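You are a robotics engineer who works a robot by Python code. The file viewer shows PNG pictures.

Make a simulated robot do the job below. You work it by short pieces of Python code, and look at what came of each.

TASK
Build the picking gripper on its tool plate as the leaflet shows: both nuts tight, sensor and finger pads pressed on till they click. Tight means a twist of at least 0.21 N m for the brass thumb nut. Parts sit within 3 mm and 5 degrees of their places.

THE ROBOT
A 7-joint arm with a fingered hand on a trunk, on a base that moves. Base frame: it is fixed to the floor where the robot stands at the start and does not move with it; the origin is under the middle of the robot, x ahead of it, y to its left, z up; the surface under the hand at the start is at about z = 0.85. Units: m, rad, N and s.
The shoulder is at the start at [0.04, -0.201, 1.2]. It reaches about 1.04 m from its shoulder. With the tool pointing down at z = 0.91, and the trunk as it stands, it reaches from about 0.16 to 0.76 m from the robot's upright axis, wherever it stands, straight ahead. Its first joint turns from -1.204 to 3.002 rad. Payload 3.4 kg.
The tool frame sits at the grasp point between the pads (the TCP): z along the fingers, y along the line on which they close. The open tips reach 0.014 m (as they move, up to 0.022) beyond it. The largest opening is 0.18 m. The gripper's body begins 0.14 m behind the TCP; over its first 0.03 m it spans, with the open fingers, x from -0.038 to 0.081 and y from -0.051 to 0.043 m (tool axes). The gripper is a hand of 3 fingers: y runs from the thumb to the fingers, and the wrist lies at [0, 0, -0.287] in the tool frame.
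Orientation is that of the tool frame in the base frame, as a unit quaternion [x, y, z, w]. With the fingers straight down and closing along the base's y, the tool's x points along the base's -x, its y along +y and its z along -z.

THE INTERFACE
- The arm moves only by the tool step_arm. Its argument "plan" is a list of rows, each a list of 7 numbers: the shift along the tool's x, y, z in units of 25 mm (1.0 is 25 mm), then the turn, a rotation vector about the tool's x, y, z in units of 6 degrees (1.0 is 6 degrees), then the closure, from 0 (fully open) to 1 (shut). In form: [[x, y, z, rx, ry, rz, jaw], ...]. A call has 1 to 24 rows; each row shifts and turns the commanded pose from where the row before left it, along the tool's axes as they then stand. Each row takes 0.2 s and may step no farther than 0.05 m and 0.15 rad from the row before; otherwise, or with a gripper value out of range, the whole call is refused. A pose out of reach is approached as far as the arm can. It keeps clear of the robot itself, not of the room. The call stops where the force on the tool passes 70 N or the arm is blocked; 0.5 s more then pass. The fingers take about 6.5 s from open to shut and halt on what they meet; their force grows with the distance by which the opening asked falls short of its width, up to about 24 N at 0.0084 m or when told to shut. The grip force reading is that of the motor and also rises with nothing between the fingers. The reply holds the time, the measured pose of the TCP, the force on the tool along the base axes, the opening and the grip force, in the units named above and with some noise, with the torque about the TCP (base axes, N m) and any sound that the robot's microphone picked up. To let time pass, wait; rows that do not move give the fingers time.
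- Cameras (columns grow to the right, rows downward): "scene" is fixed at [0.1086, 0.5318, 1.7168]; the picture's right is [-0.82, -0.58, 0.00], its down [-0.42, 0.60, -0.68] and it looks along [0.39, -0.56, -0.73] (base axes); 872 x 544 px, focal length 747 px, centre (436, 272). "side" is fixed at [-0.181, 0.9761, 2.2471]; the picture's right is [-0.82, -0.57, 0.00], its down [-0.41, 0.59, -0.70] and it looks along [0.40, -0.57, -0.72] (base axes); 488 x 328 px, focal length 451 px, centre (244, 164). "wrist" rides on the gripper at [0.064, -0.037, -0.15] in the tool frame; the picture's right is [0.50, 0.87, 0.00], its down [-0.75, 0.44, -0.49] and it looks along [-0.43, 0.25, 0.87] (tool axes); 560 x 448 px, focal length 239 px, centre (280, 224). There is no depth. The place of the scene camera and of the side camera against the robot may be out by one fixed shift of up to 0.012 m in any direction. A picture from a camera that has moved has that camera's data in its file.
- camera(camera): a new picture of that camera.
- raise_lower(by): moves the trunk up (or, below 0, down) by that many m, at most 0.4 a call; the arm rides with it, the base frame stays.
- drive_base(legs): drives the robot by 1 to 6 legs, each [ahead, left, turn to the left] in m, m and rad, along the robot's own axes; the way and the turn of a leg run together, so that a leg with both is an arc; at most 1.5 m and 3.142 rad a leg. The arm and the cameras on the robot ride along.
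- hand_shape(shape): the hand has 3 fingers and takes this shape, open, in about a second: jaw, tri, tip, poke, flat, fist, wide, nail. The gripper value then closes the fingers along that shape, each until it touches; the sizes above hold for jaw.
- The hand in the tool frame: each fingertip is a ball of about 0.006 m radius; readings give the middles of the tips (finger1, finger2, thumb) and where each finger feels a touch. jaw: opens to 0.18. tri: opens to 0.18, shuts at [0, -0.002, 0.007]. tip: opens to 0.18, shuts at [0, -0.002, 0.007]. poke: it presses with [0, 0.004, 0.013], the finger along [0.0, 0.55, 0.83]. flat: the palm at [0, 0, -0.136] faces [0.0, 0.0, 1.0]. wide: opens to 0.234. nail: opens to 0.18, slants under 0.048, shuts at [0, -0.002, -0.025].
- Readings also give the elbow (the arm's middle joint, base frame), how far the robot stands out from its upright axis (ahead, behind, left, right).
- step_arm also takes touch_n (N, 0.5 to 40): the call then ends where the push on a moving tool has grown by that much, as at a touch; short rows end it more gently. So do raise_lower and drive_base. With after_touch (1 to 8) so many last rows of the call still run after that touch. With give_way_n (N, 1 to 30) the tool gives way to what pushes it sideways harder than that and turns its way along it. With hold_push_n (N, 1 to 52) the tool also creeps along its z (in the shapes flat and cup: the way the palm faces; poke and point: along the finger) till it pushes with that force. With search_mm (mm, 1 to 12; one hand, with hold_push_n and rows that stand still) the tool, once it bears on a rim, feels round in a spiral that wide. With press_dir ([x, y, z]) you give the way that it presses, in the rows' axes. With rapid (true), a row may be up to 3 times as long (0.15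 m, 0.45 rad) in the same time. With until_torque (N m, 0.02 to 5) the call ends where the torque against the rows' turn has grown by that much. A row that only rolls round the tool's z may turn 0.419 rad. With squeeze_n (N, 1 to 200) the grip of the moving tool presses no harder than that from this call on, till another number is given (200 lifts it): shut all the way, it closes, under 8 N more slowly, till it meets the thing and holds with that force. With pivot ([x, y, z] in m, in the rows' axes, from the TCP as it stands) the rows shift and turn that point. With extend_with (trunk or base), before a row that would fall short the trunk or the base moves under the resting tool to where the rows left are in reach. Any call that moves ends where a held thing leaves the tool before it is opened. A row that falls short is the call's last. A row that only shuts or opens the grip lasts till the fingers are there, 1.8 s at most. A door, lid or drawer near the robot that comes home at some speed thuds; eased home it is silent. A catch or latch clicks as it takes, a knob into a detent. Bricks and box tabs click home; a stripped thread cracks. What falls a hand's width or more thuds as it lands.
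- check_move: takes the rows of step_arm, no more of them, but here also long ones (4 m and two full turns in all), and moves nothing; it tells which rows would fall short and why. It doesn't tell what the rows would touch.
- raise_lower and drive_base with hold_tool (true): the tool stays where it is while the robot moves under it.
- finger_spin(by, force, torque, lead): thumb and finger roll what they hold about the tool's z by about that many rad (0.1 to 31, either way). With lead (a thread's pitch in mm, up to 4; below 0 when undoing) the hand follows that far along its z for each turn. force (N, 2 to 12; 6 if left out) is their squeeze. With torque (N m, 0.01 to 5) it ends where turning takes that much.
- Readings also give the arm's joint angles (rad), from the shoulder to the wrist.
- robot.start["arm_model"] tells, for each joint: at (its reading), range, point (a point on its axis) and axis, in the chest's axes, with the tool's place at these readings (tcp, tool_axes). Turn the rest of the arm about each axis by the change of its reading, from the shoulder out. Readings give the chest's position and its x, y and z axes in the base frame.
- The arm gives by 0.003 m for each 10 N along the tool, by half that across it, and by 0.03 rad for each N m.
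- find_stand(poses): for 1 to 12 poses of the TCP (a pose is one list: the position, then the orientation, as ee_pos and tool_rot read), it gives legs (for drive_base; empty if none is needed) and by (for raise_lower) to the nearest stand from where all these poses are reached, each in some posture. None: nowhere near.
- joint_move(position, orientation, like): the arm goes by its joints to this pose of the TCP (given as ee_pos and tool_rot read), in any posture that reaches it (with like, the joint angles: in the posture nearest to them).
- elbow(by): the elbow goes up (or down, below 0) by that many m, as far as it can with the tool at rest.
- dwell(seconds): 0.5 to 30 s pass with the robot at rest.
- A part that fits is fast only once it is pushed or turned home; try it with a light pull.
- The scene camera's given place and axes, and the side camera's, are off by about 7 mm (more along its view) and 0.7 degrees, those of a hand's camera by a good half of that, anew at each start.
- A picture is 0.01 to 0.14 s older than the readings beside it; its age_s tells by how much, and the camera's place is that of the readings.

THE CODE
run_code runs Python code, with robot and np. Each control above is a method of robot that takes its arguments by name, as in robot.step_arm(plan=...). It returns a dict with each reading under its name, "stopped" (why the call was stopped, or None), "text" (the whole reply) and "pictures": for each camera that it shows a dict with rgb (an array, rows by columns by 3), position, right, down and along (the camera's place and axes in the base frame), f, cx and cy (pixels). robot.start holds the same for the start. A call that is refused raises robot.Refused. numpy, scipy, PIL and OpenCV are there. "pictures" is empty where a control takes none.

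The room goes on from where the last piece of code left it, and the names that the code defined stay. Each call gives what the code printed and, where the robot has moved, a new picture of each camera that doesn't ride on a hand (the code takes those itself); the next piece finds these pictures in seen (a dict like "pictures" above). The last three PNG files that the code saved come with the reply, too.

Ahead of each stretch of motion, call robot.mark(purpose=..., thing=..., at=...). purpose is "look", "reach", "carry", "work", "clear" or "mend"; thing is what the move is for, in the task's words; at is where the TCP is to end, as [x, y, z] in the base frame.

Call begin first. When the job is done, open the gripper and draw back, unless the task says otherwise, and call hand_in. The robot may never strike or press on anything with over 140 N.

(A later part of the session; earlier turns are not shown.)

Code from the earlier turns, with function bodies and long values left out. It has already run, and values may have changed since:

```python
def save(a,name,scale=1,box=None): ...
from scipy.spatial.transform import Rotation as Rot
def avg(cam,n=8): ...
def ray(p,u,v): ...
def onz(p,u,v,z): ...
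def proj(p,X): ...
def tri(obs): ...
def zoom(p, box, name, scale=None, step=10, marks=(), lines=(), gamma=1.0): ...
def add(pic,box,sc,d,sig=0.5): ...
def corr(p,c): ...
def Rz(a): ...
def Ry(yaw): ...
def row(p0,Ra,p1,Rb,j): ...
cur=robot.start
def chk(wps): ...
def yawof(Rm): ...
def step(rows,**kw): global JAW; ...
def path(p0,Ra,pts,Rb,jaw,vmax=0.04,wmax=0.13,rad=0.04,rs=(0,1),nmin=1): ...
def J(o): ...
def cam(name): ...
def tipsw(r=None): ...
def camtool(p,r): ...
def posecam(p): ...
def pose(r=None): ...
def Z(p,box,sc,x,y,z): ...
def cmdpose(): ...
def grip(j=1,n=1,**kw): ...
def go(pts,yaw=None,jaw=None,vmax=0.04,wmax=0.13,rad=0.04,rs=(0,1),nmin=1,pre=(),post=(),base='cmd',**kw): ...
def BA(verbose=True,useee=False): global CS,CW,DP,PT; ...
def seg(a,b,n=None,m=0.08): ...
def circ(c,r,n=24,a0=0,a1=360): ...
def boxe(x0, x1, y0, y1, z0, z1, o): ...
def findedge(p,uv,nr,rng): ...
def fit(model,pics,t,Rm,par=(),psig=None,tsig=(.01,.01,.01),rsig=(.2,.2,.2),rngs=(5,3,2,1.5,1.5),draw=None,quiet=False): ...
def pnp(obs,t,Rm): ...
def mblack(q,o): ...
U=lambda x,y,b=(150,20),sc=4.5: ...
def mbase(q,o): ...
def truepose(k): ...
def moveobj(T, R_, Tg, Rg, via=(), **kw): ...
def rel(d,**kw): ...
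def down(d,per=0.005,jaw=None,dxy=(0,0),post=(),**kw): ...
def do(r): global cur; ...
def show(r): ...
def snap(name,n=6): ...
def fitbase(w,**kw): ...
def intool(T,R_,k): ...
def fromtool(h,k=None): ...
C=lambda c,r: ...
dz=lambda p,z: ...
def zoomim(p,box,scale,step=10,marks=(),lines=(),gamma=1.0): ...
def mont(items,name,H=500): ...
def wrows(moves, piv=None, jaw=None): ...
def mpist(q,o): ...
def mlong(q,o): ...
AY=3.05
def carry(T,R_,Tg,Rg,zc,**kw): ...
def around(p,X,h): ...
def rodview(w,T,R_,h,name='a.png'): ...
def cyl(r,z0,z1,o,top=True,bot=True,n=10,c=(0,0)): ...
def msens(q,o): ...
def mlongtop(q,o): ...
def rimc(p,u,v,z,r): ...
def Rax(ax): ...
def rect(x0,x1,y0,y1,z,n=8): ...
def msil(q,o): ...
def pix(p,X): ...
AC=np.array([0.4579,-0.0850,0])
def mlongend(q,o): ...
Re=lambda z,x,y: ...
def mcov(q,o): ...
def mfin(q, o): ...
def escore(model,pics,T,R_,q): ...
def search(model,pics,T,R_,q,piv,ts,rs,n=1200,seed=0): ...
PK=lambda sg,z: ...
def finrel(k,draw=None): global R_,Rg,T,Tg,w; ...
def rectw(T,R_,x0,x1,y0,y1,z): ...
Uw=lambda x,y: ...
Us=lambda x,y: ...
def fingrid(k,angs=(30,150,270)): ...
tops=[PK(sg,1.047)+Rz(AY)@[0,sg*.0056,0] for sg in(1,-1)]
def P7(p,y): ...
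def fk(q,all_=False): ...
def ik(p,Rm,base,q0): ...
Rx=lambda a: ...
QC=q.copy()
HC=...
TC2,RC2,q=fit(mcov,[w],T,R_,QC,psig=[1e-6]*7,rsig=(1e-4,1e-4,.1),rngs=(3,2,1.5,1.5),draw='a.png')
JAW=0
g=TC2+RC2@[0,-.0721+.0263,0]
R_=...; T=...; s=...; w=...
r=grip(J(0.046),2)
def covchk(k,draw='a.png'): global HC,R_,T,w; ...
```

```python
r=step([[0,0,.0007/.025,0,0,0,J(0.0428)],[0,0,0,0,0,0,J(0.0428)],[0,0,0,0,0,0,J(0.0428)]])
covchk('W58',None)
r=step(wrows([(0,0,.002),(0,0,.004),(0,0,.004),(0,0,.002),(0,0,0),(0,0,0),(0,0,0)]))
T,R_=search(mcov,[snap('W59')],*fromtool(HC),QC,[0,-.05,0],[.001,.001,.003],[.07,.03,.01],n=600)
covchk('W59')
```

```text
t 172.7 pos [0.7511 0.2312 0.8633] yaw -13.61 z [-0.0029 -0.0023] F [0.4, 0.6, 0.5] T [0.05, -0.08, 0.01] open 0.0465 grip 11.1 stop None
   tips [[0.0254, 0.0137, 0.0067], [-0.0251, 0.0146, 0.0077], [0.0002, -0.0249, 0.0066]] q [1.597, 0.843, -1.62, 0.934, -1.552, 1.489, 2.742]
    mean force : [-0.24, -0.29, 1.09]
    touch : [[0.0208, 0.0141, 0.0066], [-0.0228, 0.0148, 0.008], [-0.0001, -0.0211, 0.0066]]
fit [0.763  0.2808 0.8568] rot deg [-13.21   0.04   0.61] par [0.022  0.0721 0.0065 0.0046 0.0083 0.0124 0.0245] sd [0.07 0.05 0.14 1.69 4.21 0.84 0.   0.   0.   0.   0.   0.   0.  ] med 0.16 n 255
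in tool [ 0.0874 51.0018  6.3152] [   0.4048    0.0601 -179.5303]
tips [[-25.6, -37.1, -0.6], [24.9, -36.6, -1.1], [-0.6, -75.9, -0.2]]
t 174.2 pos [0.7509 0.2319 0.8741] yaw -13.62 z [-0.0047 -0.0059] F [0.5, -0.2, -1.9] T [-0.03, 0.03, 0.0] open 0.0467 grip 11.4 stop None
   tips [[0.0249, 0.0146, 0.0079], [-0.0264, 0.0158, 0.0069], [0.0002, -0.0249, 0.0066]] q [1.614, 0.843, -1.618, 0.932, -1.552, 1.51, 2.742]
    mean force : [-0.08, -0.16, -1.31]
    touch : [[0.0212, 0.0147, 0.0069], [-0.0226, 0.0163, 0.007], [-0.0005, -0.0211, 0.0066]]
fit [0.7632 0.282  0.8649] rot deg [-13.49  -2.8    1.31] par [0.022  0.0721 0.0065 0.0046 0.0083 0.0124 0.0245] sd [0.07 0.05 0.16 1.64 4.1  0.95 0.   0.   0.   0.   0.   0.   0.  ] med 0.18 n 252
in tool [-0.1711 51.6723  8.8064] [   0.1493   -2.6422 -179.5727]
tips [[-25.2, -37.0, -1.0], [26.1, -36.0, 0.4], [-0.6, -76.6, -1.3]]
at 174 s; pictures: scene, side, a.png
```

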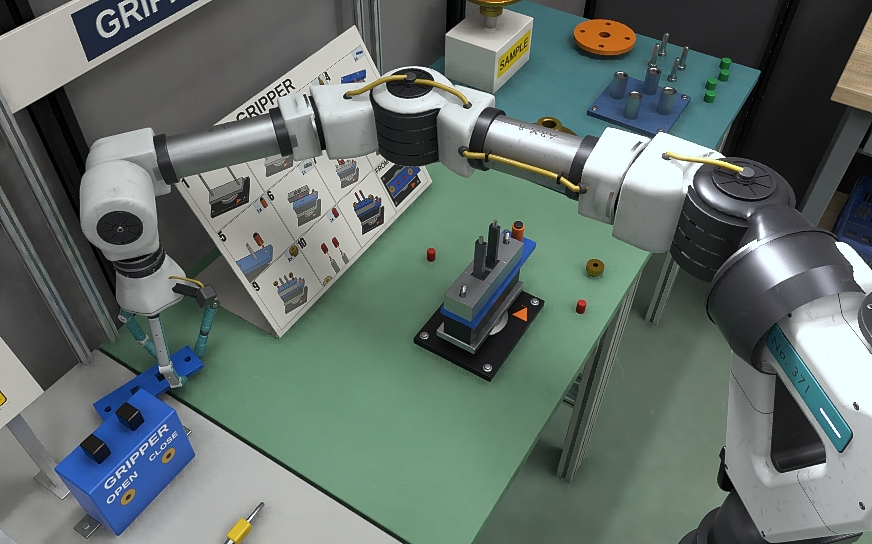

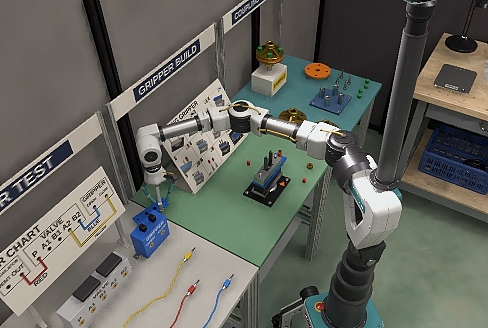

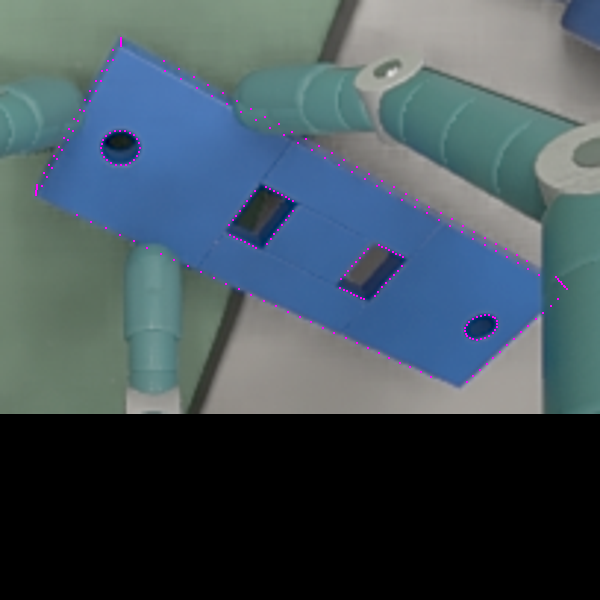

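```python
for i in range(2):
    r=do(robot.dwell(seconds=2));covchk('W60',None)
```

```text
t 176.2 pos [0.7505 0.2318 0.8739] yaw -13.62 z [-0.0045 -0.0059] F [0.0, 0.9, -0.4] T [-0.07, 0.04, -0.01] open 0.0462 grip 8.9 stop None
   tips [[0.0249, 0.0146, 0.0079], [-0.0264, 0.0158, 0.0069], [0.0002, -0.0249, 0.0066]] q [1.614, 0.843, -1.618, 0.935, -1.552, 1.51, 2.744]
    mean force : [0.21, -0.07, -1.36]
    touch : [[0.0207, 0.0155, 0.0069], [-0.0236, 0.0164, 0.0072], [-0.0001, -0.0211, 0.0055]]
fit [0.7626 0.2822 0.865 ] rot deg [-13.25  -2.22   1.18] par [0.022  0.0721 0.0065 0.0046 0.0083 0.0124 0.0245] sd [0.07 0.05 0.15 1.67 4.17 0.95 0.   0.   0.   0.   0.   0.   0.  ] med 0.18 n 248
in tool [ 0.1071 51.9172  8.5571] [   0.3798   -2.0453 -179.5414]
tips [[-25.0, -37.1, -0.9], [26.3, -36.3, 0.6], [-0.6, -76.8, -0.8]]
t 178.2 pos [0.7505 0.2318 0.8739] yaw -13.61 z [-0.0045 -0.0056] F [-0.3, 0.7, -0.6] T [-0.07, 0.04, 0.0] open 0.0454 grip 8.1 stop None
   tips [[0.0249, 0.0146, 0.0079], [-0.0269, 0.016, 0.0067], [0.0, -0.0261, 0.0072]] q [1.614, 0.843, -1.618, 0.935, -1.552, 1.51, 2.744]
    mean force : [-0.04, -0.03, -1.17]
    touch : [[0.0213, 0.015, 0.0075], [-0.0231, 0.0155, 0.0076], [0.0001, -0.0209, 0.0066]]
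fit [0.7624 0.2819 0.8634] rot deg [-13.29  -5.03   1.91] par [0.022  0.0721 0.0065 0.0046 0.0083 0.0124 0.0245] sd [0.07 0.05 0.16 1.55 4.12 1.03 0.   0.   0.   0.   0.   0.   0.  ] med 0.15 n 237
in tool [ 0.2226 51.5318 10.1822] [   0.3742   -4.9643 -179.5045]
tips [[-24.9, -36.8, -1.1], [26.9, -35.9, 0.6], [-0.3, -77.6, -3.7]]
at 178 s; pictures: scene, side
```

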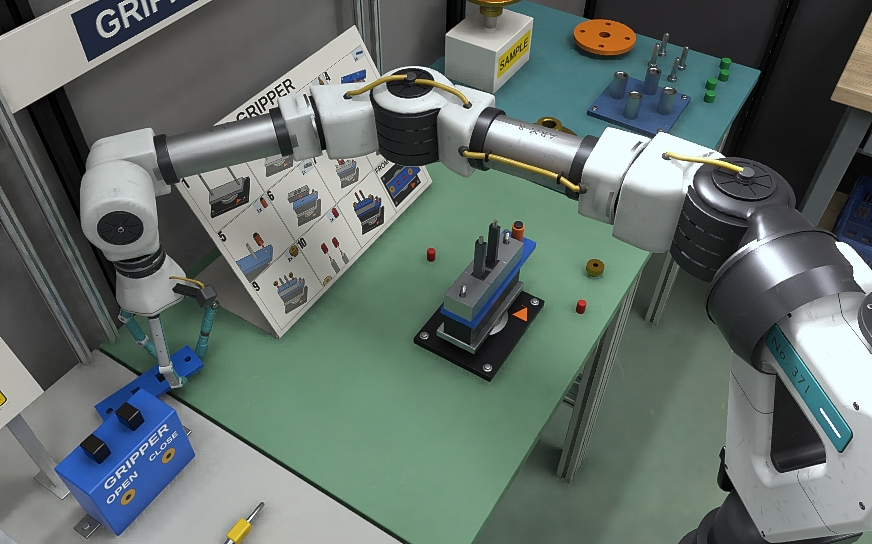

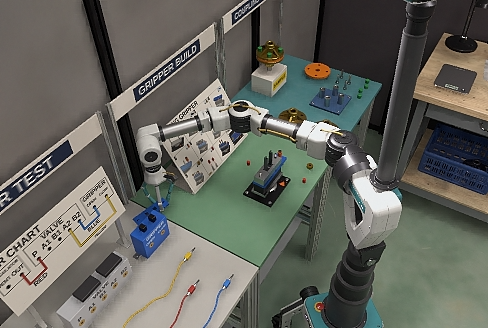

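```python
r=step(wrows([(0,0,-.003),(0,0,-.004),(0,0,-.003),(0,0,-.0015)])+[[0,0,0,0,0,0,1]]*2,squeeze_n=16)
T,R_=np.array([.763,.2815,.857]),Rz(-13.3)
covchk('W61',None)
```

```text
t 180.2 pos [0.7529 0.2325 0.8645] yaw -13.54 z [-0.0037 -0.0014] F [-0.4, -0.6, -0.2] T [0.04, -0.05, 0.0] open 0.0464 grip 16.0 stop None
   tips [[0.0246, 0.0154, 0.0061], [-0.0258, 0.0162, 0.0063], [0.0002, -0.0241, 0.0059]] q [1.597, 0.843, -1.618, 0.932, -1.553, 1.489, 2.742]
    mean force : [0.18, -0.09, 0.18]
    touch : [[0.0207, 0.0152, 0.0052], [-0.0228, 0.0158, 0.0068], [-0.0001, -0.0195, 0.0065]]
fit [0.7651 0.2834 0.8583] rot deg [-13.14  -0.08   0.65] par [0.022  0.0721 0.0065 0.0046 0.0083 0.0124 0.0245] sd [0.07 0.05 0.14 1.63 4.02 0.84 0.   0.   0.   0.   0.   0.   0.  ] med 0.16 n 253
in tool [ 0.0437 52.3444  6.1061] [   0.4003   -0.1047 -179.5729]
tips [[-24.8, -36.8, -0.2], [25.6, -36.3, -0.1], [-0.7, -76.4, 0.1]]
at 180 s; pictures: scene, side
```

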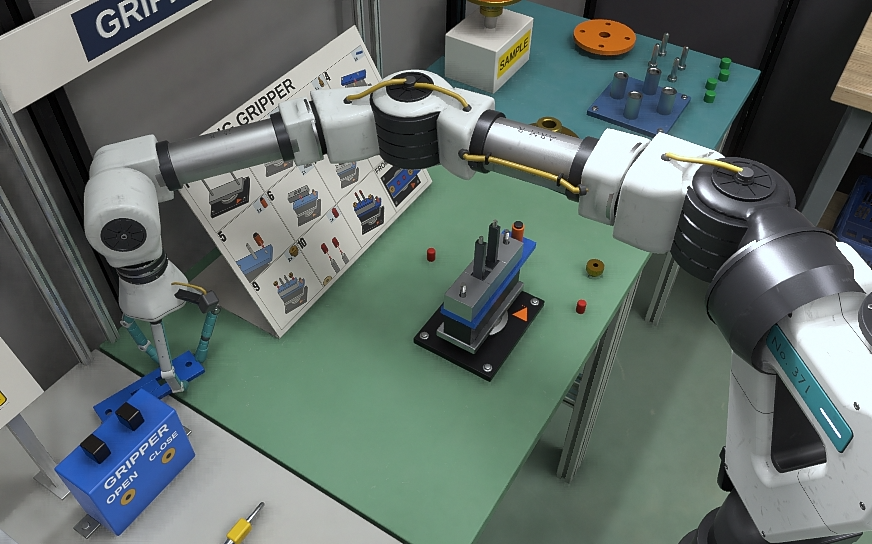

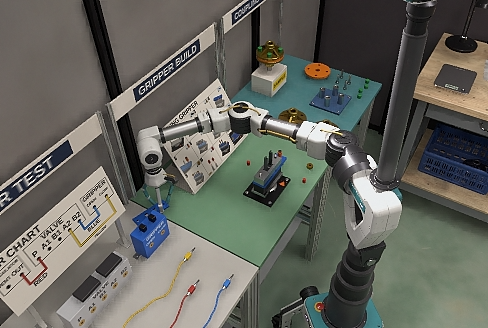

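```python
robot.mark(purpose='carry',thing='blue cover plate',at=[0.461,-0.137,0.986])
r=step(wrows([(0,0,.002),(0,0,.005),(0,0,.005),(0,0,.003),(0,0,0),(0,0,0)]))
T,R_=search(mcov,[snap('W62')],*fromtool(HC),QC,[0,-.05,0],[.001,.001,.002],[.05,.03,.01],n=400)
covchk('W62',None)
for i in range(2):
    r=do(robot.dwell(seconds=2.5));covchk('W63',None)
```

```text
t 182.0 pos [0.7516 0.2311 0.8783] yaw -13.58 z [-0.0039 -0.0054] F [0.9, -0.2, -1.3] T [-0.06, 0.07, 0.0] open 0.0467 grip 16.3 stop None
   tips [[0.0246, 0.0154, 0.0061], [-0.0259, 0.0174, 0.007], [-0.0004, -0.023, 0.0054]] q [1.618, 0.845, -1.614, 0.939, -1.553, 1.517, 2.744]
    mean force : [0.08, -0.04, -1.09]
    touch : [[0.0205, 0.015, 0.0055], [-0.0224, 0.0172, 0.007], [0.0003, -0.0203, 0.0051]]
fit [0.7638 0.2825 0.8692] rot deg [-13.25  -3.49   1.59] par [0.022  0.0721 0.0065 0.0046 0.0083 0.0124 0.0245] sd [0.07 0.05 0.16 1.6  4.23 0.97 0.   0.   0.   0.   0.   0.   0.  ] med 0.18 n 246
in tool [ 0.1476 52.8431  8.8182] [   0.3607   -3.4112 -179.4221]
tips [[-24.7, -37.4, 0.2], [25.8, -35.7, -0.0], [0.0, -75.9, -1.1]]
t 184.5 pos [0.7515 0.2311 0.8783] yaw -13.58 z [-0.0039 -0.0053] F [1.3, -0.1, -0.6] T [-0.06, 0.02, -0.02] open 0.0451 grip 16.4 stop None
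   tips [[0.0236, 0.0165, 0.0054], [-0.0259, 0.0174, 0.007], [0.0003, -0.024, 0.0057]] q [1.618, 0.845, -1.614, 0.939, -1.553, 1.517, 2.744]
    mean force : [0.01, -0.16, -1.37]
    touch : [[0.0211, 0.0159, 0.0058], [-0.0232, 0.0159, 0.0075], [0.0, -0.0197, 0.0052]]
fit [0.7639 0.2824 0.8699] rot deg [-13.36  -2.11   1.25] par [0.022  0.0721 0.0065 0.0046 0.0083 0.0124 0.0245] sd [0.07 0.05 0.16 1.64 4.21 0.95 0.   0.   0.   0.   0.   0.   0.  ] med 0.19 n 245
in tool [-0.0379 52.8461  8.0374] [   0.2341   -1.9945 -179.4247]
tips [[-23.8, -36.3, 1.1], [25.7, -35.6, 0.1], [-0.7, -76.9, -0.3]]
t 187.0 pos [0.7515 0.2311 0.8783] yaw -13.59 z [-0.0038 -0.0053] F [0.4, -0.5, -0.8] T [-0.02, 0.0, 0.01] open 0.046 grip 15.6 stop None
   tips [[0.0236, 0.0165, 0.0054], [-0.0259, 0.0174, 0.007], [0.0003, -0.024, 0.0057]] q [1.618, 0.845, -1.614, 0.939, -1.553, 1.517, 2.744]
    mean force : [0.0, 0.04, -1.25]
    touch : [[0.0209, 0.0165, 0.0059], [-0.0228, 0.0175, 0.0071], [0.0005, -0.0197, 0.006]]
fit [0.7638 0.2823 0.8697] rot deg [-13.41  -2.84   1.57] par [0.022  0.0721 0.0065 0.0046 0.0083 0.0124 0.0245] sd [0.07 0.05 0.16 1.61 4.05 0.95 0.   0.   0.   0.   0.   0.   0.  ] med 0.18 n 249
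in tool [ 0.0247 52.6693  8.3223] [   0.1993   -2.7834 -179.28  ]
tips [[-23.7, -36.2, 0.9], [25.8, -35.4, -0.1], [-0.6, -76.7, -1.1]]
at 187 s; pictures: scene, side
```

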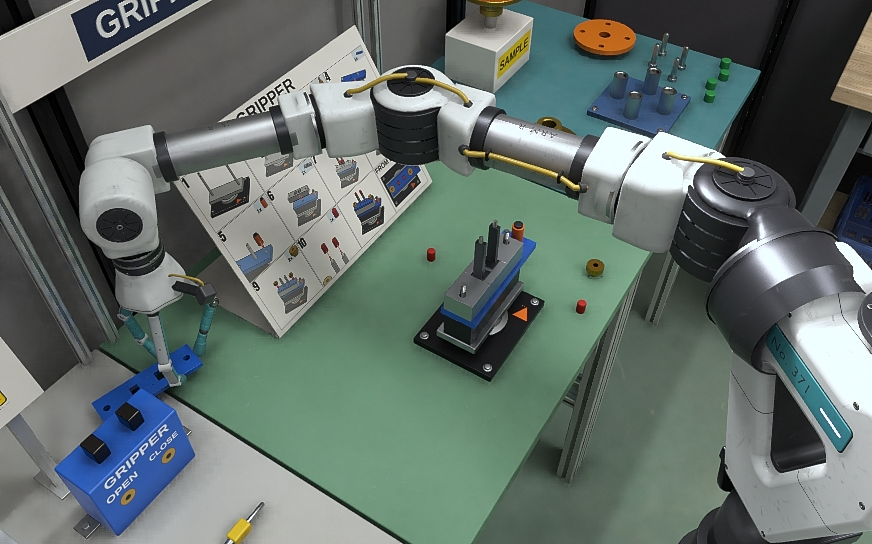

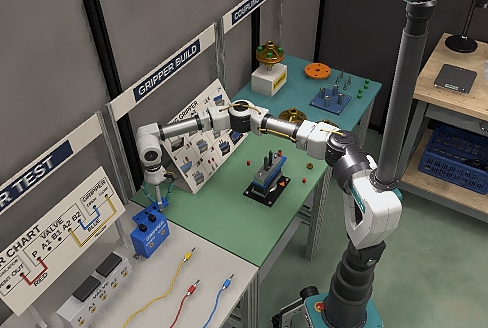

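```python
r=chk([([.715,.176,.893],-13.6),([.5,.16,.9],-5),([.46,.10,1.09],3),([.461,-.137,1.07],3),([.461,-.137,.985],3)])
print(ik([.461,-.137,1.07],Ry(3),[0,0,48.2],np.array([1.9,1.5,-1.55,2.3,-1.3,1.7,2.6])))
go([[.715,.175,.893],[.60,.172,.895],[.49,.13,.90]],-8,vmax=0.018,rad=0.02,rs=(0.6,1))
T,R_=search(mcov,[snap('W64')],*fromtool(HC),QC,[0,-.05,0],[.001,.001,.001],[.04,.02,.01],n=400)
covchk('W64')
```

```text
would fall short: row 2, 3, 4 (row 2: joint 3, 7 at its end (1 is at the shoulder); short by 0.089 m and 0.052 rad; another posture of the arm reaches the last pose; with extend_with the robot looks for a place from which the rows are in reach)
fingertips at the last pose, as now bent (base frame): [[0.436, -0.123, 0.977], [0.486, -0.119, 0.976], [0.462, -0.161, 0.977]]
(array([ 1.74,  1.98, -1.14,  2.23, -1.26,  2.01,  2.66]), np.float64(0.0))
t 190.0 pos [0.6241 0.1725 0.8942] yaw -13.30 z [-0.013   0.0002] F [-0.7, 0.5, -0.8] T [-0.02, 0.06, 0.02] open 0.0457 grip 15.8 stop None
   tips [[0.0236, 0.0165, 0.0054], [-0.0259, 0.0174, 0.007], [0.0003, -0.024, 0.0057]] q [2.285, 0.941, -2.566, 1.587, -1.175, 1.15, 3.016]
    touch : [[0.0208, 0.0163, 0.0063], [-0.0232, 0.0171, 0.0079], [0.0001, -0.019, 0.0059]]
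    out of reach, approached as far as the arm can : row 11 (row 11: joint 3, 7 at its end (1 is at the shoulder); short by 0.018 m and 0.0 rad)
   err mm [134.1  42.5  -5.8]
fit [0.6361 0.2236 0.886 ] rot deg [-13.02  -1.87   2.1 ] par [0.022  0.0721 0.0065 0.0046 0.0083 0.0124 0.0245] sd [0.07 0.05 0.15 1.71 4.25 0.97 0.   0.   0.   0.   0.   0.   0.  ] med 0.19 n 245
in tool [ 0.0248 52.5477  8.0235] [   0.2821   -2.1435 -179.11  ]
tips [[-23.8, -36.0, 0.9], [25.7, -35.3, 0.1], [-0.7, -76.6, -0.5]]
at 190 s; pictures: scene, side, a.png
```

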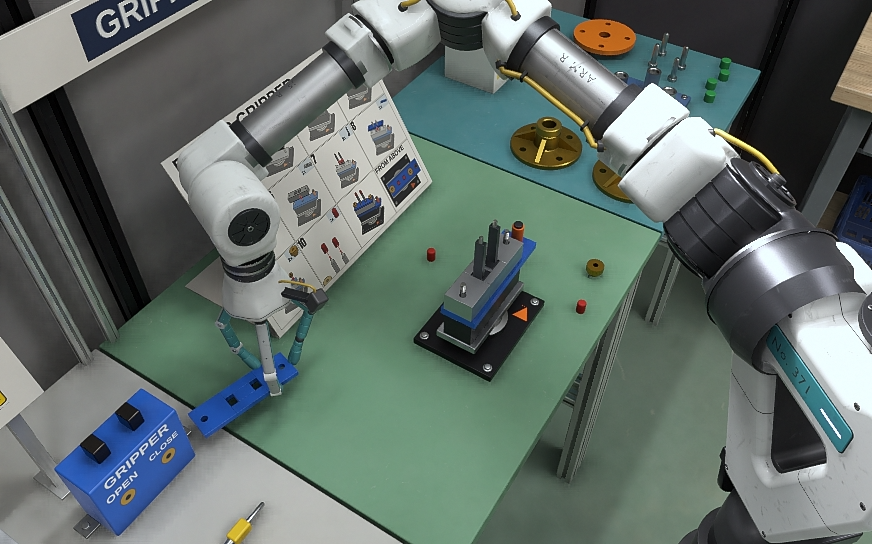

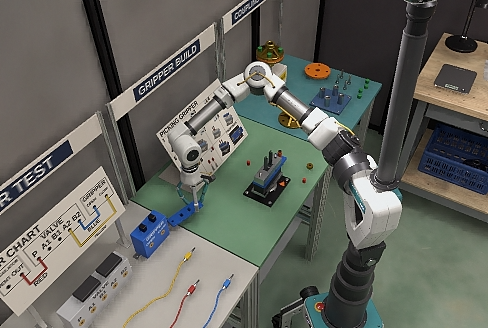

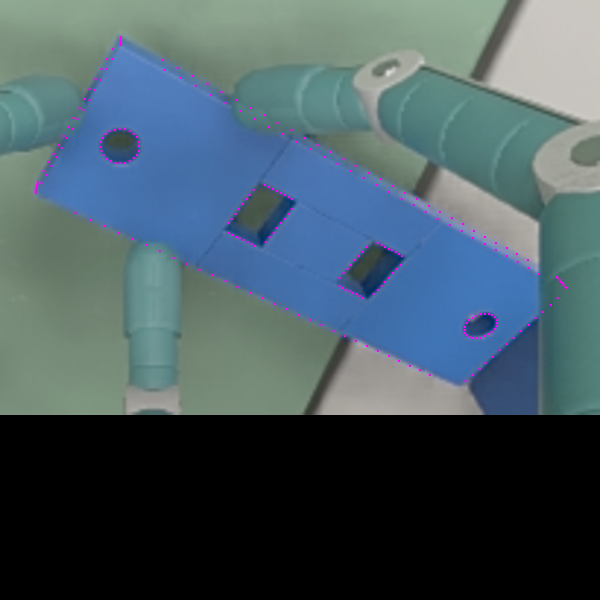

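```python
def chkrows(rows):
    r=robot.check_move(plan=[[float(x) for x in w_] for w_ in rows[:24]]);print(r['text'].split('\n')[0]);return 'would fall short' not in r
p,Ra=cmdpose();print(p)
rows=path(p,Ra,[[.53,.115,.905]],Ry(32),JAW,vmax=0.018,wmax=0.08)
if chkrows(rows):
    r=step(rows)
    T,R_=search(mcov,[snap('W65')],*fromtool(HC),QC,[0,-.05,0],[.001,.001,.001],[.04,.02,.01],n=400)
    covchk('W65',None)
    print(cur['elbow'])
```

```text
[0.6236 0.1722 0.8945]
every row is in reach
t 193.0 pos [0.5307 0.1149 0.9056] yaw 31.92 z [-0.0037 -0.0026] F [-0.5, 0.5, -1.5] T [-0.07, -0.02, 0.03] open 0.0457 grip 16.0 stop None
   tips [[0.0236, 0.0165, 0.0054], [-0.0259, 0.0174, 0.007], [0.0003, -0.024, 0.0057]] q [2.084, 1.25, -2.101, 1.96, -1.487, 1.422, 2.522]
    touch : [[0.0215, 0.0164, 0.0057], [-0.0232, 0.0171, 0.0069], [0.001, -0.0194, 0.0067]]
fit [0.5029 0.1596 0.8973] rot deg [32.29 -2.29 -0.62] par [0.022  0.0721 0.0065 0.0046 0.0083 0.0124 0.0245] sd [0.03 0.08 0.16 2.92 3.24 0.86 0.   0.   0.   0.   0.   0.   0.  ] med 0.14 n 247
in tool [-0.0177 52.6361  8.3303] [   0.3382   -2.2577 -179.5736]
tips [[-23.9, -36.1, 1.3], [25.7, -35.4, 0.1], [-0.8, -76.7, -0.4]]
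[0.5358, -0.2347, 1.2459]
at 193 s; pictures: scene, side
```

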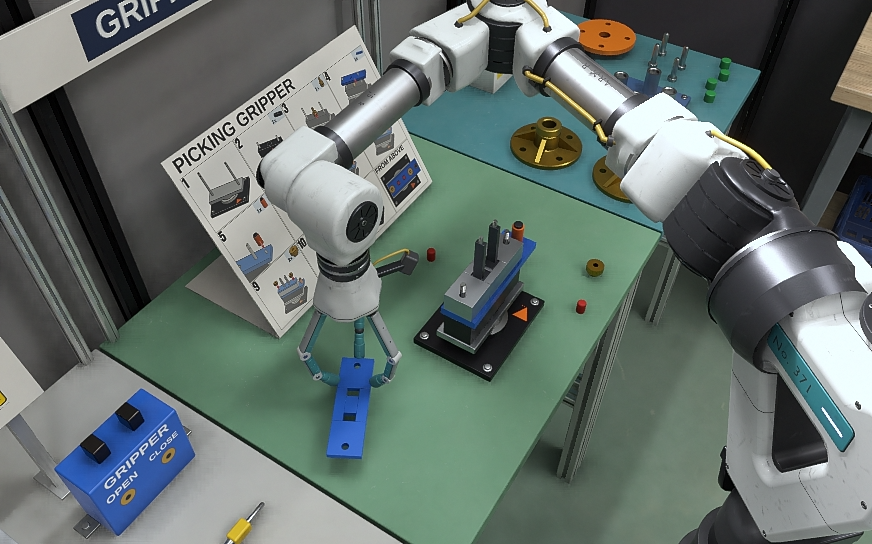

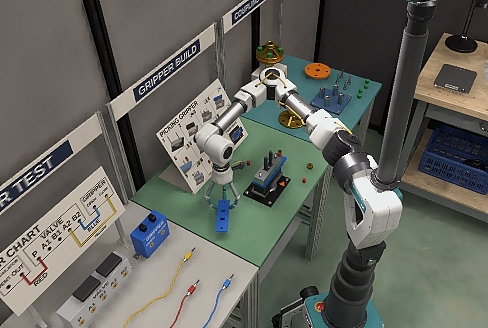

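```python
r=do(robot.drive_base(legs=[[0,0,-0.84]],hold_tool=True));print(r['robot x, y, heading'],r['elbow'])
T,R_=search(mcov,[snap('W66')],*fromtool(HC),QC,[0,-.05,0],[.001,.001,.001],[.04,.02,.01],n=400)
covchk('W66',None)
r=chk([([.52,.10,1.10],25),([.461,-.137,1.10],Ry(3)@Rx(-2.3)),([.461,-.137,.985],Ry(3)@Rx(-2.3))])
```

```text
t 200.4 pos [0.5287 0.1165 0.9055] yaw 32.13 z [0.002  0.0005] F [-0.1, 1.2, -1.4] T [-0.08, -0.07, -0.02] open 0.0457 grip 16.1 stop None
   tips [[0.0236, 0.0165, 0.0054], [-0.0259, 0.0174, 0.007], [0.0003, -0.024, 0.0057]] q [1.859, 0.122, -1.895, 1.353, -1.29, 1.333, 2.18]
    touch : [[0.0213, 0.0154, 0.0066], [-0.0232, 0.0166, 0.0073], [0.0002, -0.02, 0.0062]]
[0.0011, -0.0016, 0.003] [0.4201, -0.2142, 1.2707]
fit [0.5007 0.1612 0.8969] rot deg [32.46 -2.07 -1.02] par [0.022  0.0721 0.0065 0.0046 0.0083 0.0124 0.0245] sd [0.03 0.09 0.17 3.06 3.33 0.89 0.   0.   0.   0.   0.   0.   0.  ] med 0.15 n 250
in tool [-0.0871 52.7666  8.5282] [   0.3126   -2.2583 -179.6441]
tips [[-23.9, -36.2, 1.5], [25.6, -35.5, 0.3], [-0.8, -76.8, -0.2]]
every row is in reach
fingertips at the last pose, as now bent (base frame): [[0.436, -0.122, 0.979], [0.486, -0.119, 0.978], [0.462, -0.161, 0.977]]
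at 200 s; pictures: scene, side
```

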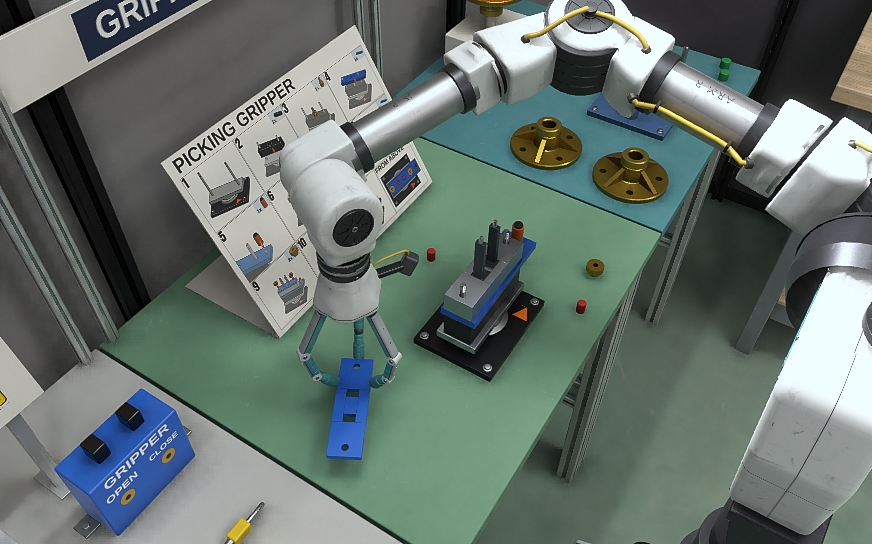

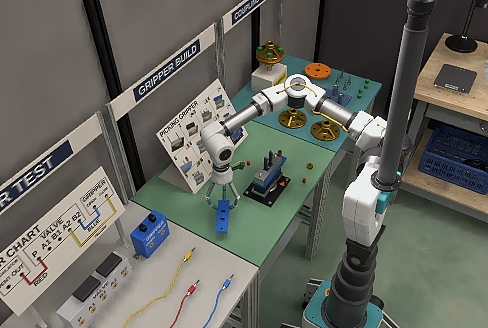

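```python
Tg_=dz(AC,1.060);dR=Rz(AY)@R_.T;pc,Rc=cmdpose();p=pose()[0];pg=Tg_+dR@(p-T)+(pc-p)
go([[.505,.06,1.095],pg+[0,0,.028],pg],dR@Rc,vmax=0.024,rad=0.06,rs=(0.1,0.85))
w=snap('W67');s=snap('S67')
T,R_=search(mcov,[w],*fromtool(HC),QC,[0,-.05,0],[.001,.001,.001],[.03,.02,.01],n=400)
covchk('W67',None)
fit(mcov,[s],T,R_,QC,psig=[1e-6]*7,tsig=(.01,.01,.0001))
e=fitbase(w)
Tl,Rl,_=fit(mlongtop,[w],dz(AC,.943),Rz(3.3),tsig=(.002,.002,.0001),rsig=(1e-4,1e-4,.003),rngs=(4,3,2,1.5,1.5))
mont([(w,(200,110,450,330),dict(gamma=.7,step=20,lines=[rectw(T,R_,-.022,.022,-.072,.072,0),rectw(Tl,Rl,-.0268,.0268,-.1115,.072,0)]+[C(t,.0021) for t in tops])),(s,(440,180,545,300),dict(gamma=.6))],'a.png',700)
```

```text
t 204.7 pos [ 0.46   -0.1376  1.0667] yaw 2.74 z [-0.0013  0.0379] F [0.0, 0.1, -1.2] T [-0.06, 0.0, 0.0] open 0.0457 grip 16.5 stop None
   tips [[0.0236, 0.0165, 0.0054], [-0.0259, 0.0174, 0.007], [0.0003, -0.024, 0.0057]] q [2.168, 0.822, -1.831, 1.854, -1.18, 1.574, 2.52]
    touch : [[0.0207, 0.0163, 0.006], [-0.0233, 0.0167, 0.0067], [0.0, -0.0203, 0.0064]]
   err mm [-0.4695  1.0266  1.1323]
fit [ 0.4576 -0.0847  1.0601] rot deg [3.09 0.04 0.36] par [0.022  0.0721 0.0065 0.0046 0.0083 0.0124 0.0245] sd [0.06 0.07 0.15 1.71 4.21 0.88 0.   0.   0.   0.   0.   0.   0.  ] med 0.14 n 241
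in tool [-0.0907 52.6627  8.5629] [   0.3381   -2.1215 -179.6155]
tips [[-23.9, -36.1, 1.7], [25.6, -35.5, 0.4], [-0.9, -76.7, 0.0]]
fit [ 0.459  -0.0841  1.0601] rot deg [ 2.87 -0.52  0.63] par [0.022  0.0721 0.0065 0.0046 0.0083 0.0124 0.0245] sd [0.07 0.11 0.1  1.33 4.67 1.17 0.   0.   0.   0.   0.   0.   0.  ] med 0.15 n 261
base seen off by mm [-1.76 -0.15  0.01]
fit [ 0.4572 -0.0848  0.943 ] rot deg [3.18 0.   0.  ] par [] sd [0.11 0.07 0.1  0.1  0.1  1.35] med 0.22 n 64
at 205 s; pictures: scene, side, a.png
```

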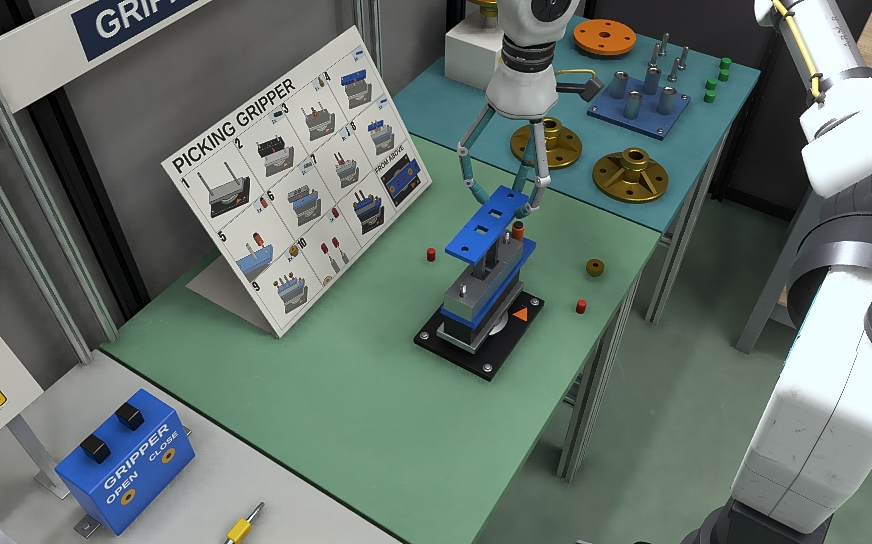

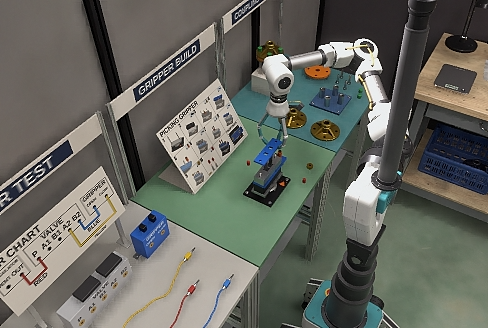

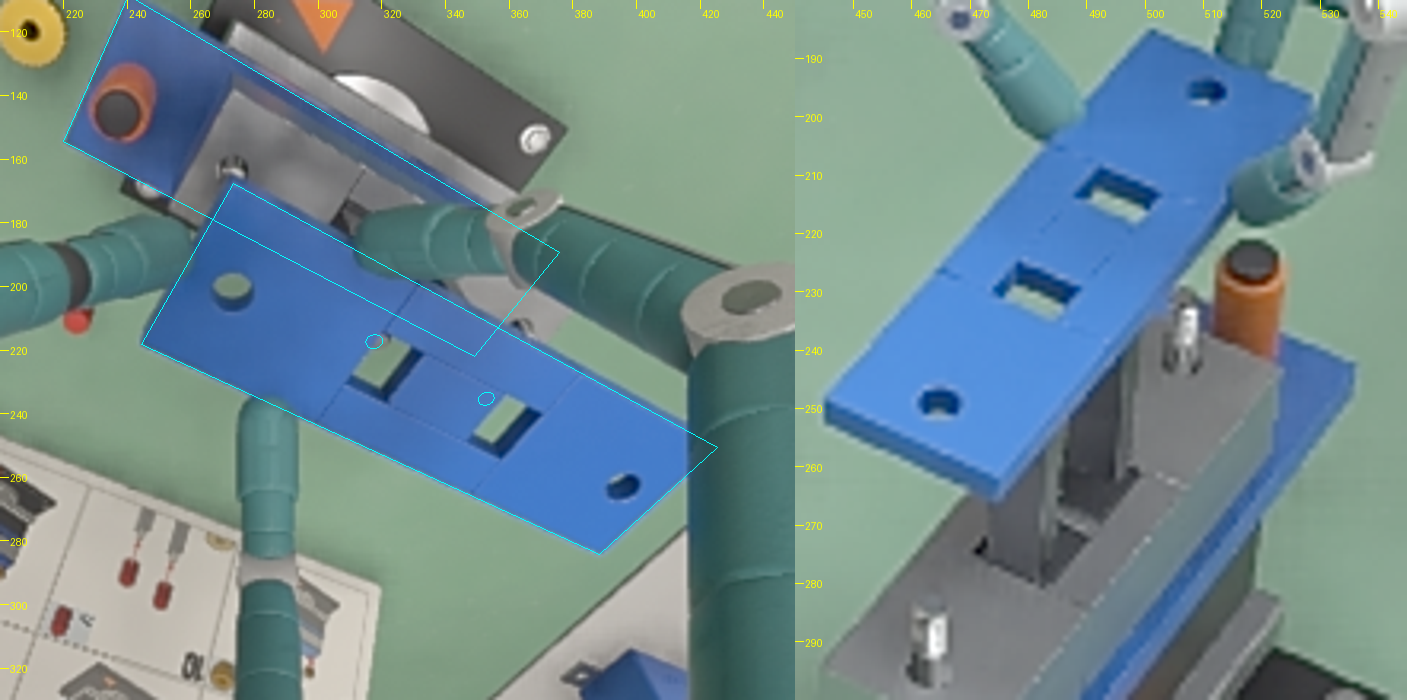

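```python
r=step(wrows([(-.0004,0,-.004)]+[(0,0,-.004)]*5+[(0,0,-.005)]*6),touch_n=2.8)
w=snap('W68');s=snap('S68')
T,R_=search(mcov,[w],*fromtool(HC),QC,[0,-.05,0],[.001,.001,.001],[.03,.02,.01],n=400)
covchk('W68',None)
fit(mcov,[s],T,R_,QC,psig=[1e-6]*7,tsig=(.01,.01,.0001))
e=fitbase(w)
Tl,Rl,_=fit(mlongtop,[w],dz(AC,.943),Rz(3.3),tsig=(.002,.002,.0001),rsig=(1e-4,1e-4,.003),rngs=(4,3,2,1.5,1.5))
mont([(w,(200,120,440,310),dict(gamma=.7,step=20,lines=[rectw(T,R_,-.022,.022,-.072,.072,0)])),(s,(440,205,545,305),dict(gamma=.6))],'a.png',500)
```

```text
t 208.0 pos [ 0.4596 -0.1372  1.0114] yaw 2.79 z [0.0039 0.0415] F [-0.3, -0.5, -1.6] T [-0.05, 0.0, 0.0] open 0.0457 grip 15.8 stop None
   tips [[0.0236, 0.0165, 0.0054], [-0.0259, 0.0174, 0.007], [0.0003, -0.024, 0.0057]] q [2.105, 0.84, -1.881, 1.909, -1.258, 1.475, 2.539]
    touch : [[0.0212, 0.0163, 0.0054], [-0.0232, 0.0166, 0.0069], [0.0001, -0.0197, 0.0064]]
fit [ 0.4569 -0.0845  1.0059] rot deg [ 2.99 -0.17  0.89] par [0.022  0.0721 0.0065 0.0046 0.0083 0.0124 0.0245] sd [0.06 0.07 0.16 1.8  4.55 0.9  0.   0.   0.   0.   0.   0.   0.  ] med 0.16 n 218
in tool [ 0.2155 52.49    7.6973] [   0.1693   -2.4901 -178.7569]
tips [[-23.5, -36.0, 0.2], [26.0, -35.2, -0.3], [-0.4, -76.5, -1.3]]
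fit [ 0.4589 -0.0846  1.0059] rot deg [ 2.96 -0.32  0.5 ] par [0.022  0.0721 0.0065 0.0046 0.0083 0.0124 0.0245] sd [0.07 0.11 0.1  1.44 5.99 1.16 0.   0.   0.   0.   0.   0.   0.  ] med 0.2 n 240
base seen off by mm [-2.1   0.14 -0.06]
fit [ 0.4565 -0.0842  0.943 ] rot deg [3.24 0.   0.  ] par [] sd [0.1  0.06 0.09 0.1  0.1  1.34] med 0.21 n 64
at 208 s; pictures: scene, side, a.png
```

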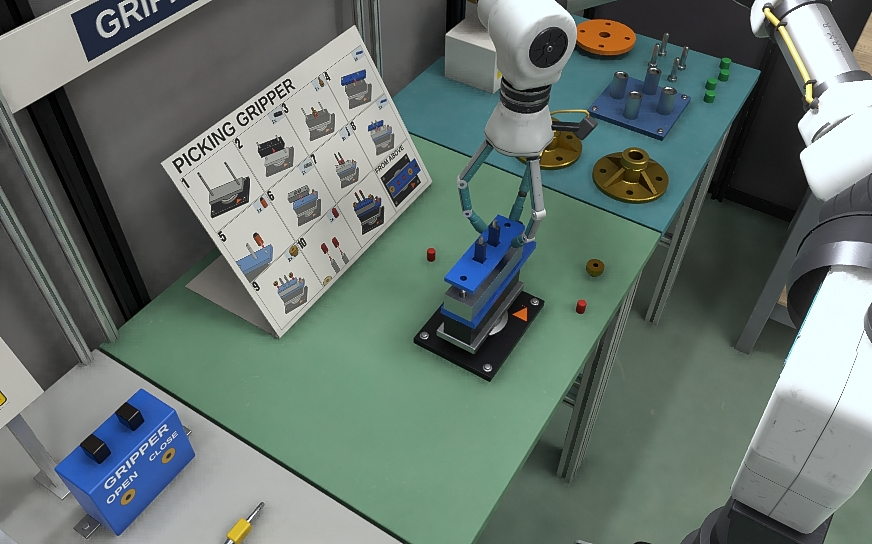

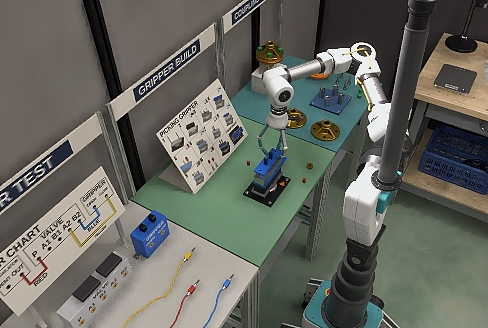

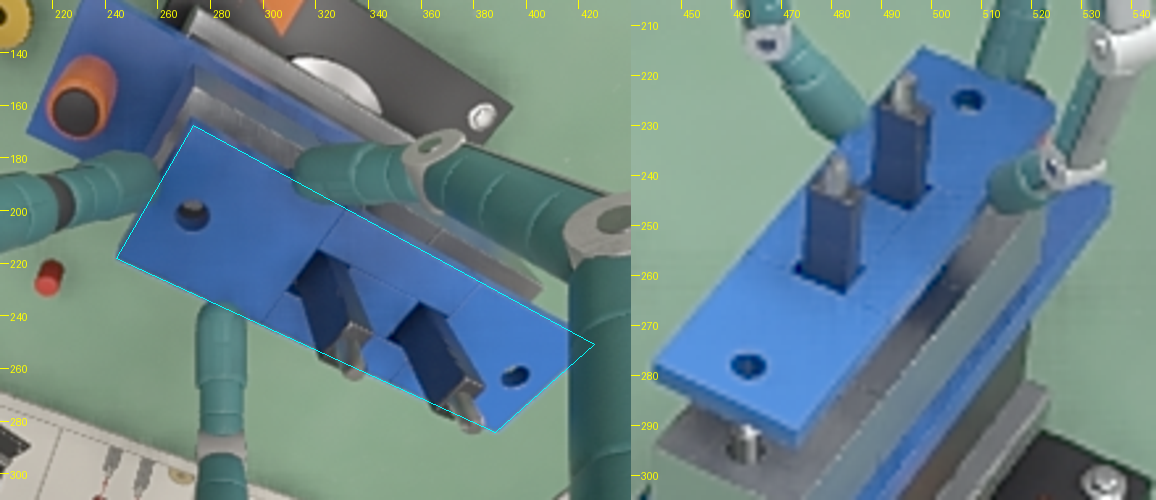

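```python
r=step(wrows([(-.0005,0,-.002)]+[(0,0,-.0025)]*11),touch_n=3)
w=snap('W69');s=snap('S69')
T,R_=search(mcov,[w,s],*fromtool(HC),QC,[0,-.05,0],[.001,.001,.001],[.04,.02,.01],n=400)
covchk('W69',None)
fit(mcov,[s],T,R_,QC,psig=[1e-6]*7,tsig=(.01,.01,.0001))
mont([(w,(200,120,440,310),dict(gamma=.7,step=20,lines=[rectw(T,R_,-.022,.022,-.072,.072,0)])),(s,(435,215,545,325),dict(gamma=.6))],'a.png',500)
```

```text
t 210.4 pos [ 0.4604 -0.1385  0.9955] yaw 2.72 z [0.0057 0.0397] F [0.0, 0.8, 0.0] T [-0.07, 0.0, 0.0] open 0.0455 grip 15.9 stop stopped in row 9: the force on the tool changed by as much as was asked; the commanded pose now lies on the row's line, as far along as the tool got
   tips [[0.0252, 0.0165, 0.006], [-0.0259, 0.0174, 0.007], [0.0003, -0.024, 0.0057]] q [2.079, 0.845, -1.89, 1.92, -1.285, 1.452, 2.546]
    touch : [[0.0208, 0.016, 0.0063], [-0.0232, 0.0172, 0.0066], [-0.0005, -0.0201, 0.006]]
fit [ 0.4577 -0.0856  0.9898] rot deg [ 3.1  -0.07  0.74] par [0.022  0.0721 0.0065 0.0046 0.0083 0.0124 0.0245] sd [0.07 0.07 0.17 1.96 4.97 0.97 0.   0.   0.   0.   0.   0.   0.  ] med 0.2 n 209
in tool [ 0.2177 52.6963  7.812 ] [   0.347    -2.2849 -178.8198]
tips [[-25.2, -36.1, -0.1], [25.9, -35.5, -0.1], [-0.6, -76.7, -0.9]]
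fit [ 0.4586 -0.085   0.9898] rot deg [ 3.18 -0.1  -0.13] par [0.022  0.0721 0.0065 0.0046 0.0083 0.0124 0.0245] sd [0.07 0.11 0.1  1.51 6.5  1.24 0.   0.   0.   0.   0.   0.   0.  ] med 0.23 n 226
at 210 s; pictures: scene, side, a.png
```

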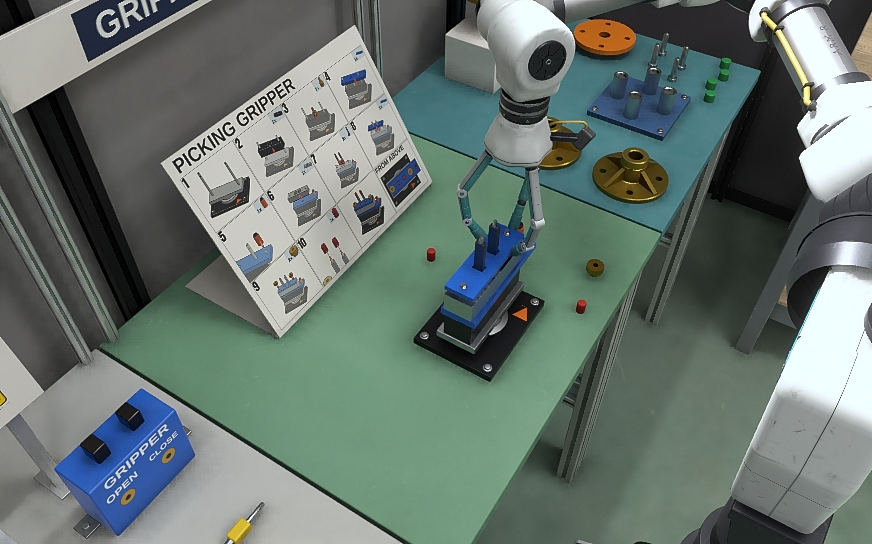

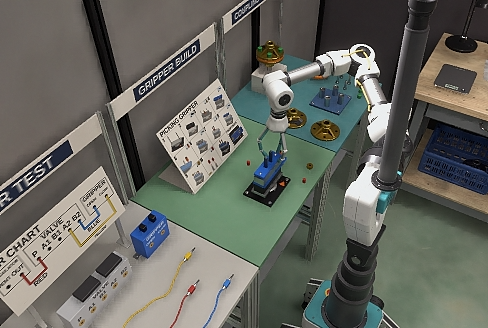

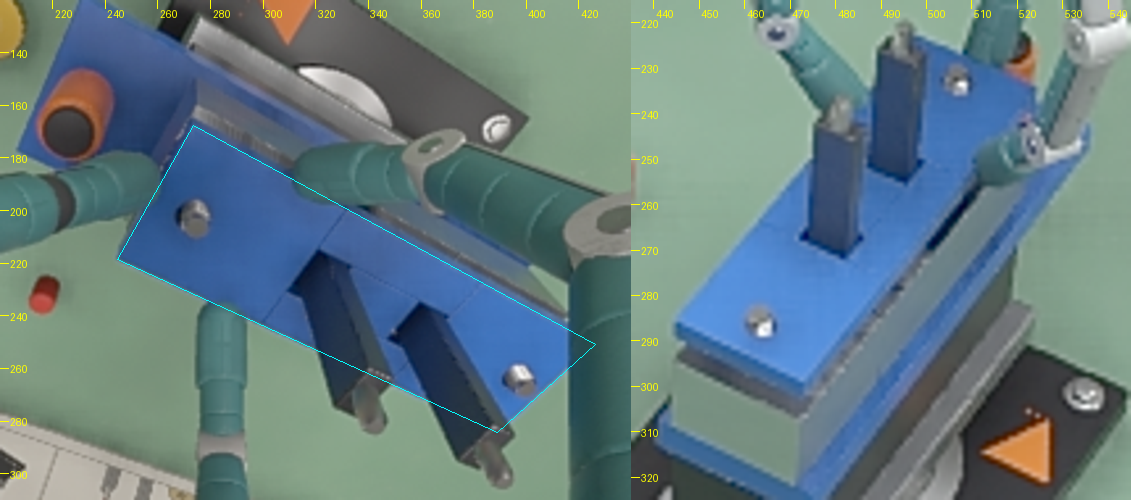

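```python
e=fitbase(w)
Tl,Rl,_=fit(mlongtop,[w],dz(AC,.943),Rz(3.3),tsig=(.002,.002,.0001),rsig=(1e-4,1e-4,.003),rngs=(4,3,2,1.5,1.5));print(cmdpose()[0])
dd=0.5*((Tl-T)[:2]+[-.0004,.0005]);print(dd);dd=np.clip(dd*1.3,-.0008,.0008)
r=step(wrows([(dd[0],dd[1],.0005),(0,0,-.001)]+[(0,0,-.002)]*6),touch_n=3.5)
w=snap('W70');s=snap('S70')
T,R_=search(mcov,[w,s],*fromtool(HC),QC,[0,-.05,0],[.001,.001,.001],[.04,.02,.01],n=400)
covchk('W70',None)
fit(mcov,[s],T,R_,QC,psig=[1e-6]*7,tsig=(.01,.01,.0001))
```

```text
base seen off by mm [-0.76 -0.7  -0.05]
fit [ 0.458  -0.0851  0.943 ] rot deg [3.05 0.   0.  ] par [] sd [0.1  0.06 0.09 0.1  0.1  1.29] med 0.26 n 61
[ 0.4599 -0.1387  0.9952]
[-0.      0.0005]
t 212.6 pos [ 0.4609 -0.1379  0.9872] yaw 2.67 z [0.0025 0.0404] F [-0.6, 0.0, -0.8] T [-0.01, 0.0, -0.04] open 0.0455 grip 16.0 stop stopped in row 8: the force on the tool changed by as much as was asked; the commanded pose now lies on the row's line, as far along as the tool got
   tips [[0.0252, 0.0165, 0.006], [-0.0259, 0.0174, 0.007], [0.0003, -0.024, 0.0057]] q [2.063, 0.843, -1.894, 1.923, -1.297, 1.442, 2.55]
    touch : [[0.0214, 0.0162, 0.0061], [-0.0229, 0.016, 0.0072], [-0.0006, -0.0207, 0.0065]]
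fit [ 0.4583 -0.0851  0.9816] rot deg [ 2.88 -0.13  1.13] par [0.022  0.0721 0.0065 0.0046 0.0083 0.0124 0.0245] sd [0.07 0.08 0.17 2.06 4.95 0.96 0.   0.   0.   0.   0.   0.   0.  ] med 0.25 n 219
in tool [ 0.1233 52.6049  7.7358] [   0.1621   -2.3797 -178.6104]
tips [[-25.2, -36.0, -0.4], [25.9, -35.3, -0.1], [-0.4, -76.6, -1.2]]
fit [ 0.4588 -0.0843  0.9816] rot deg [ 2.99 -0.27  1.06] par [0.022  0.0721 0.0065 0.0046 0.0083 0.0124 0.0245] sd [0.07 0.11 0.1  1.61 6.19 1.28 0.   0.   0.   0.   0.   0.   0.  ] med 0.22 n 242
at 213 s; pictures: scene, side
```

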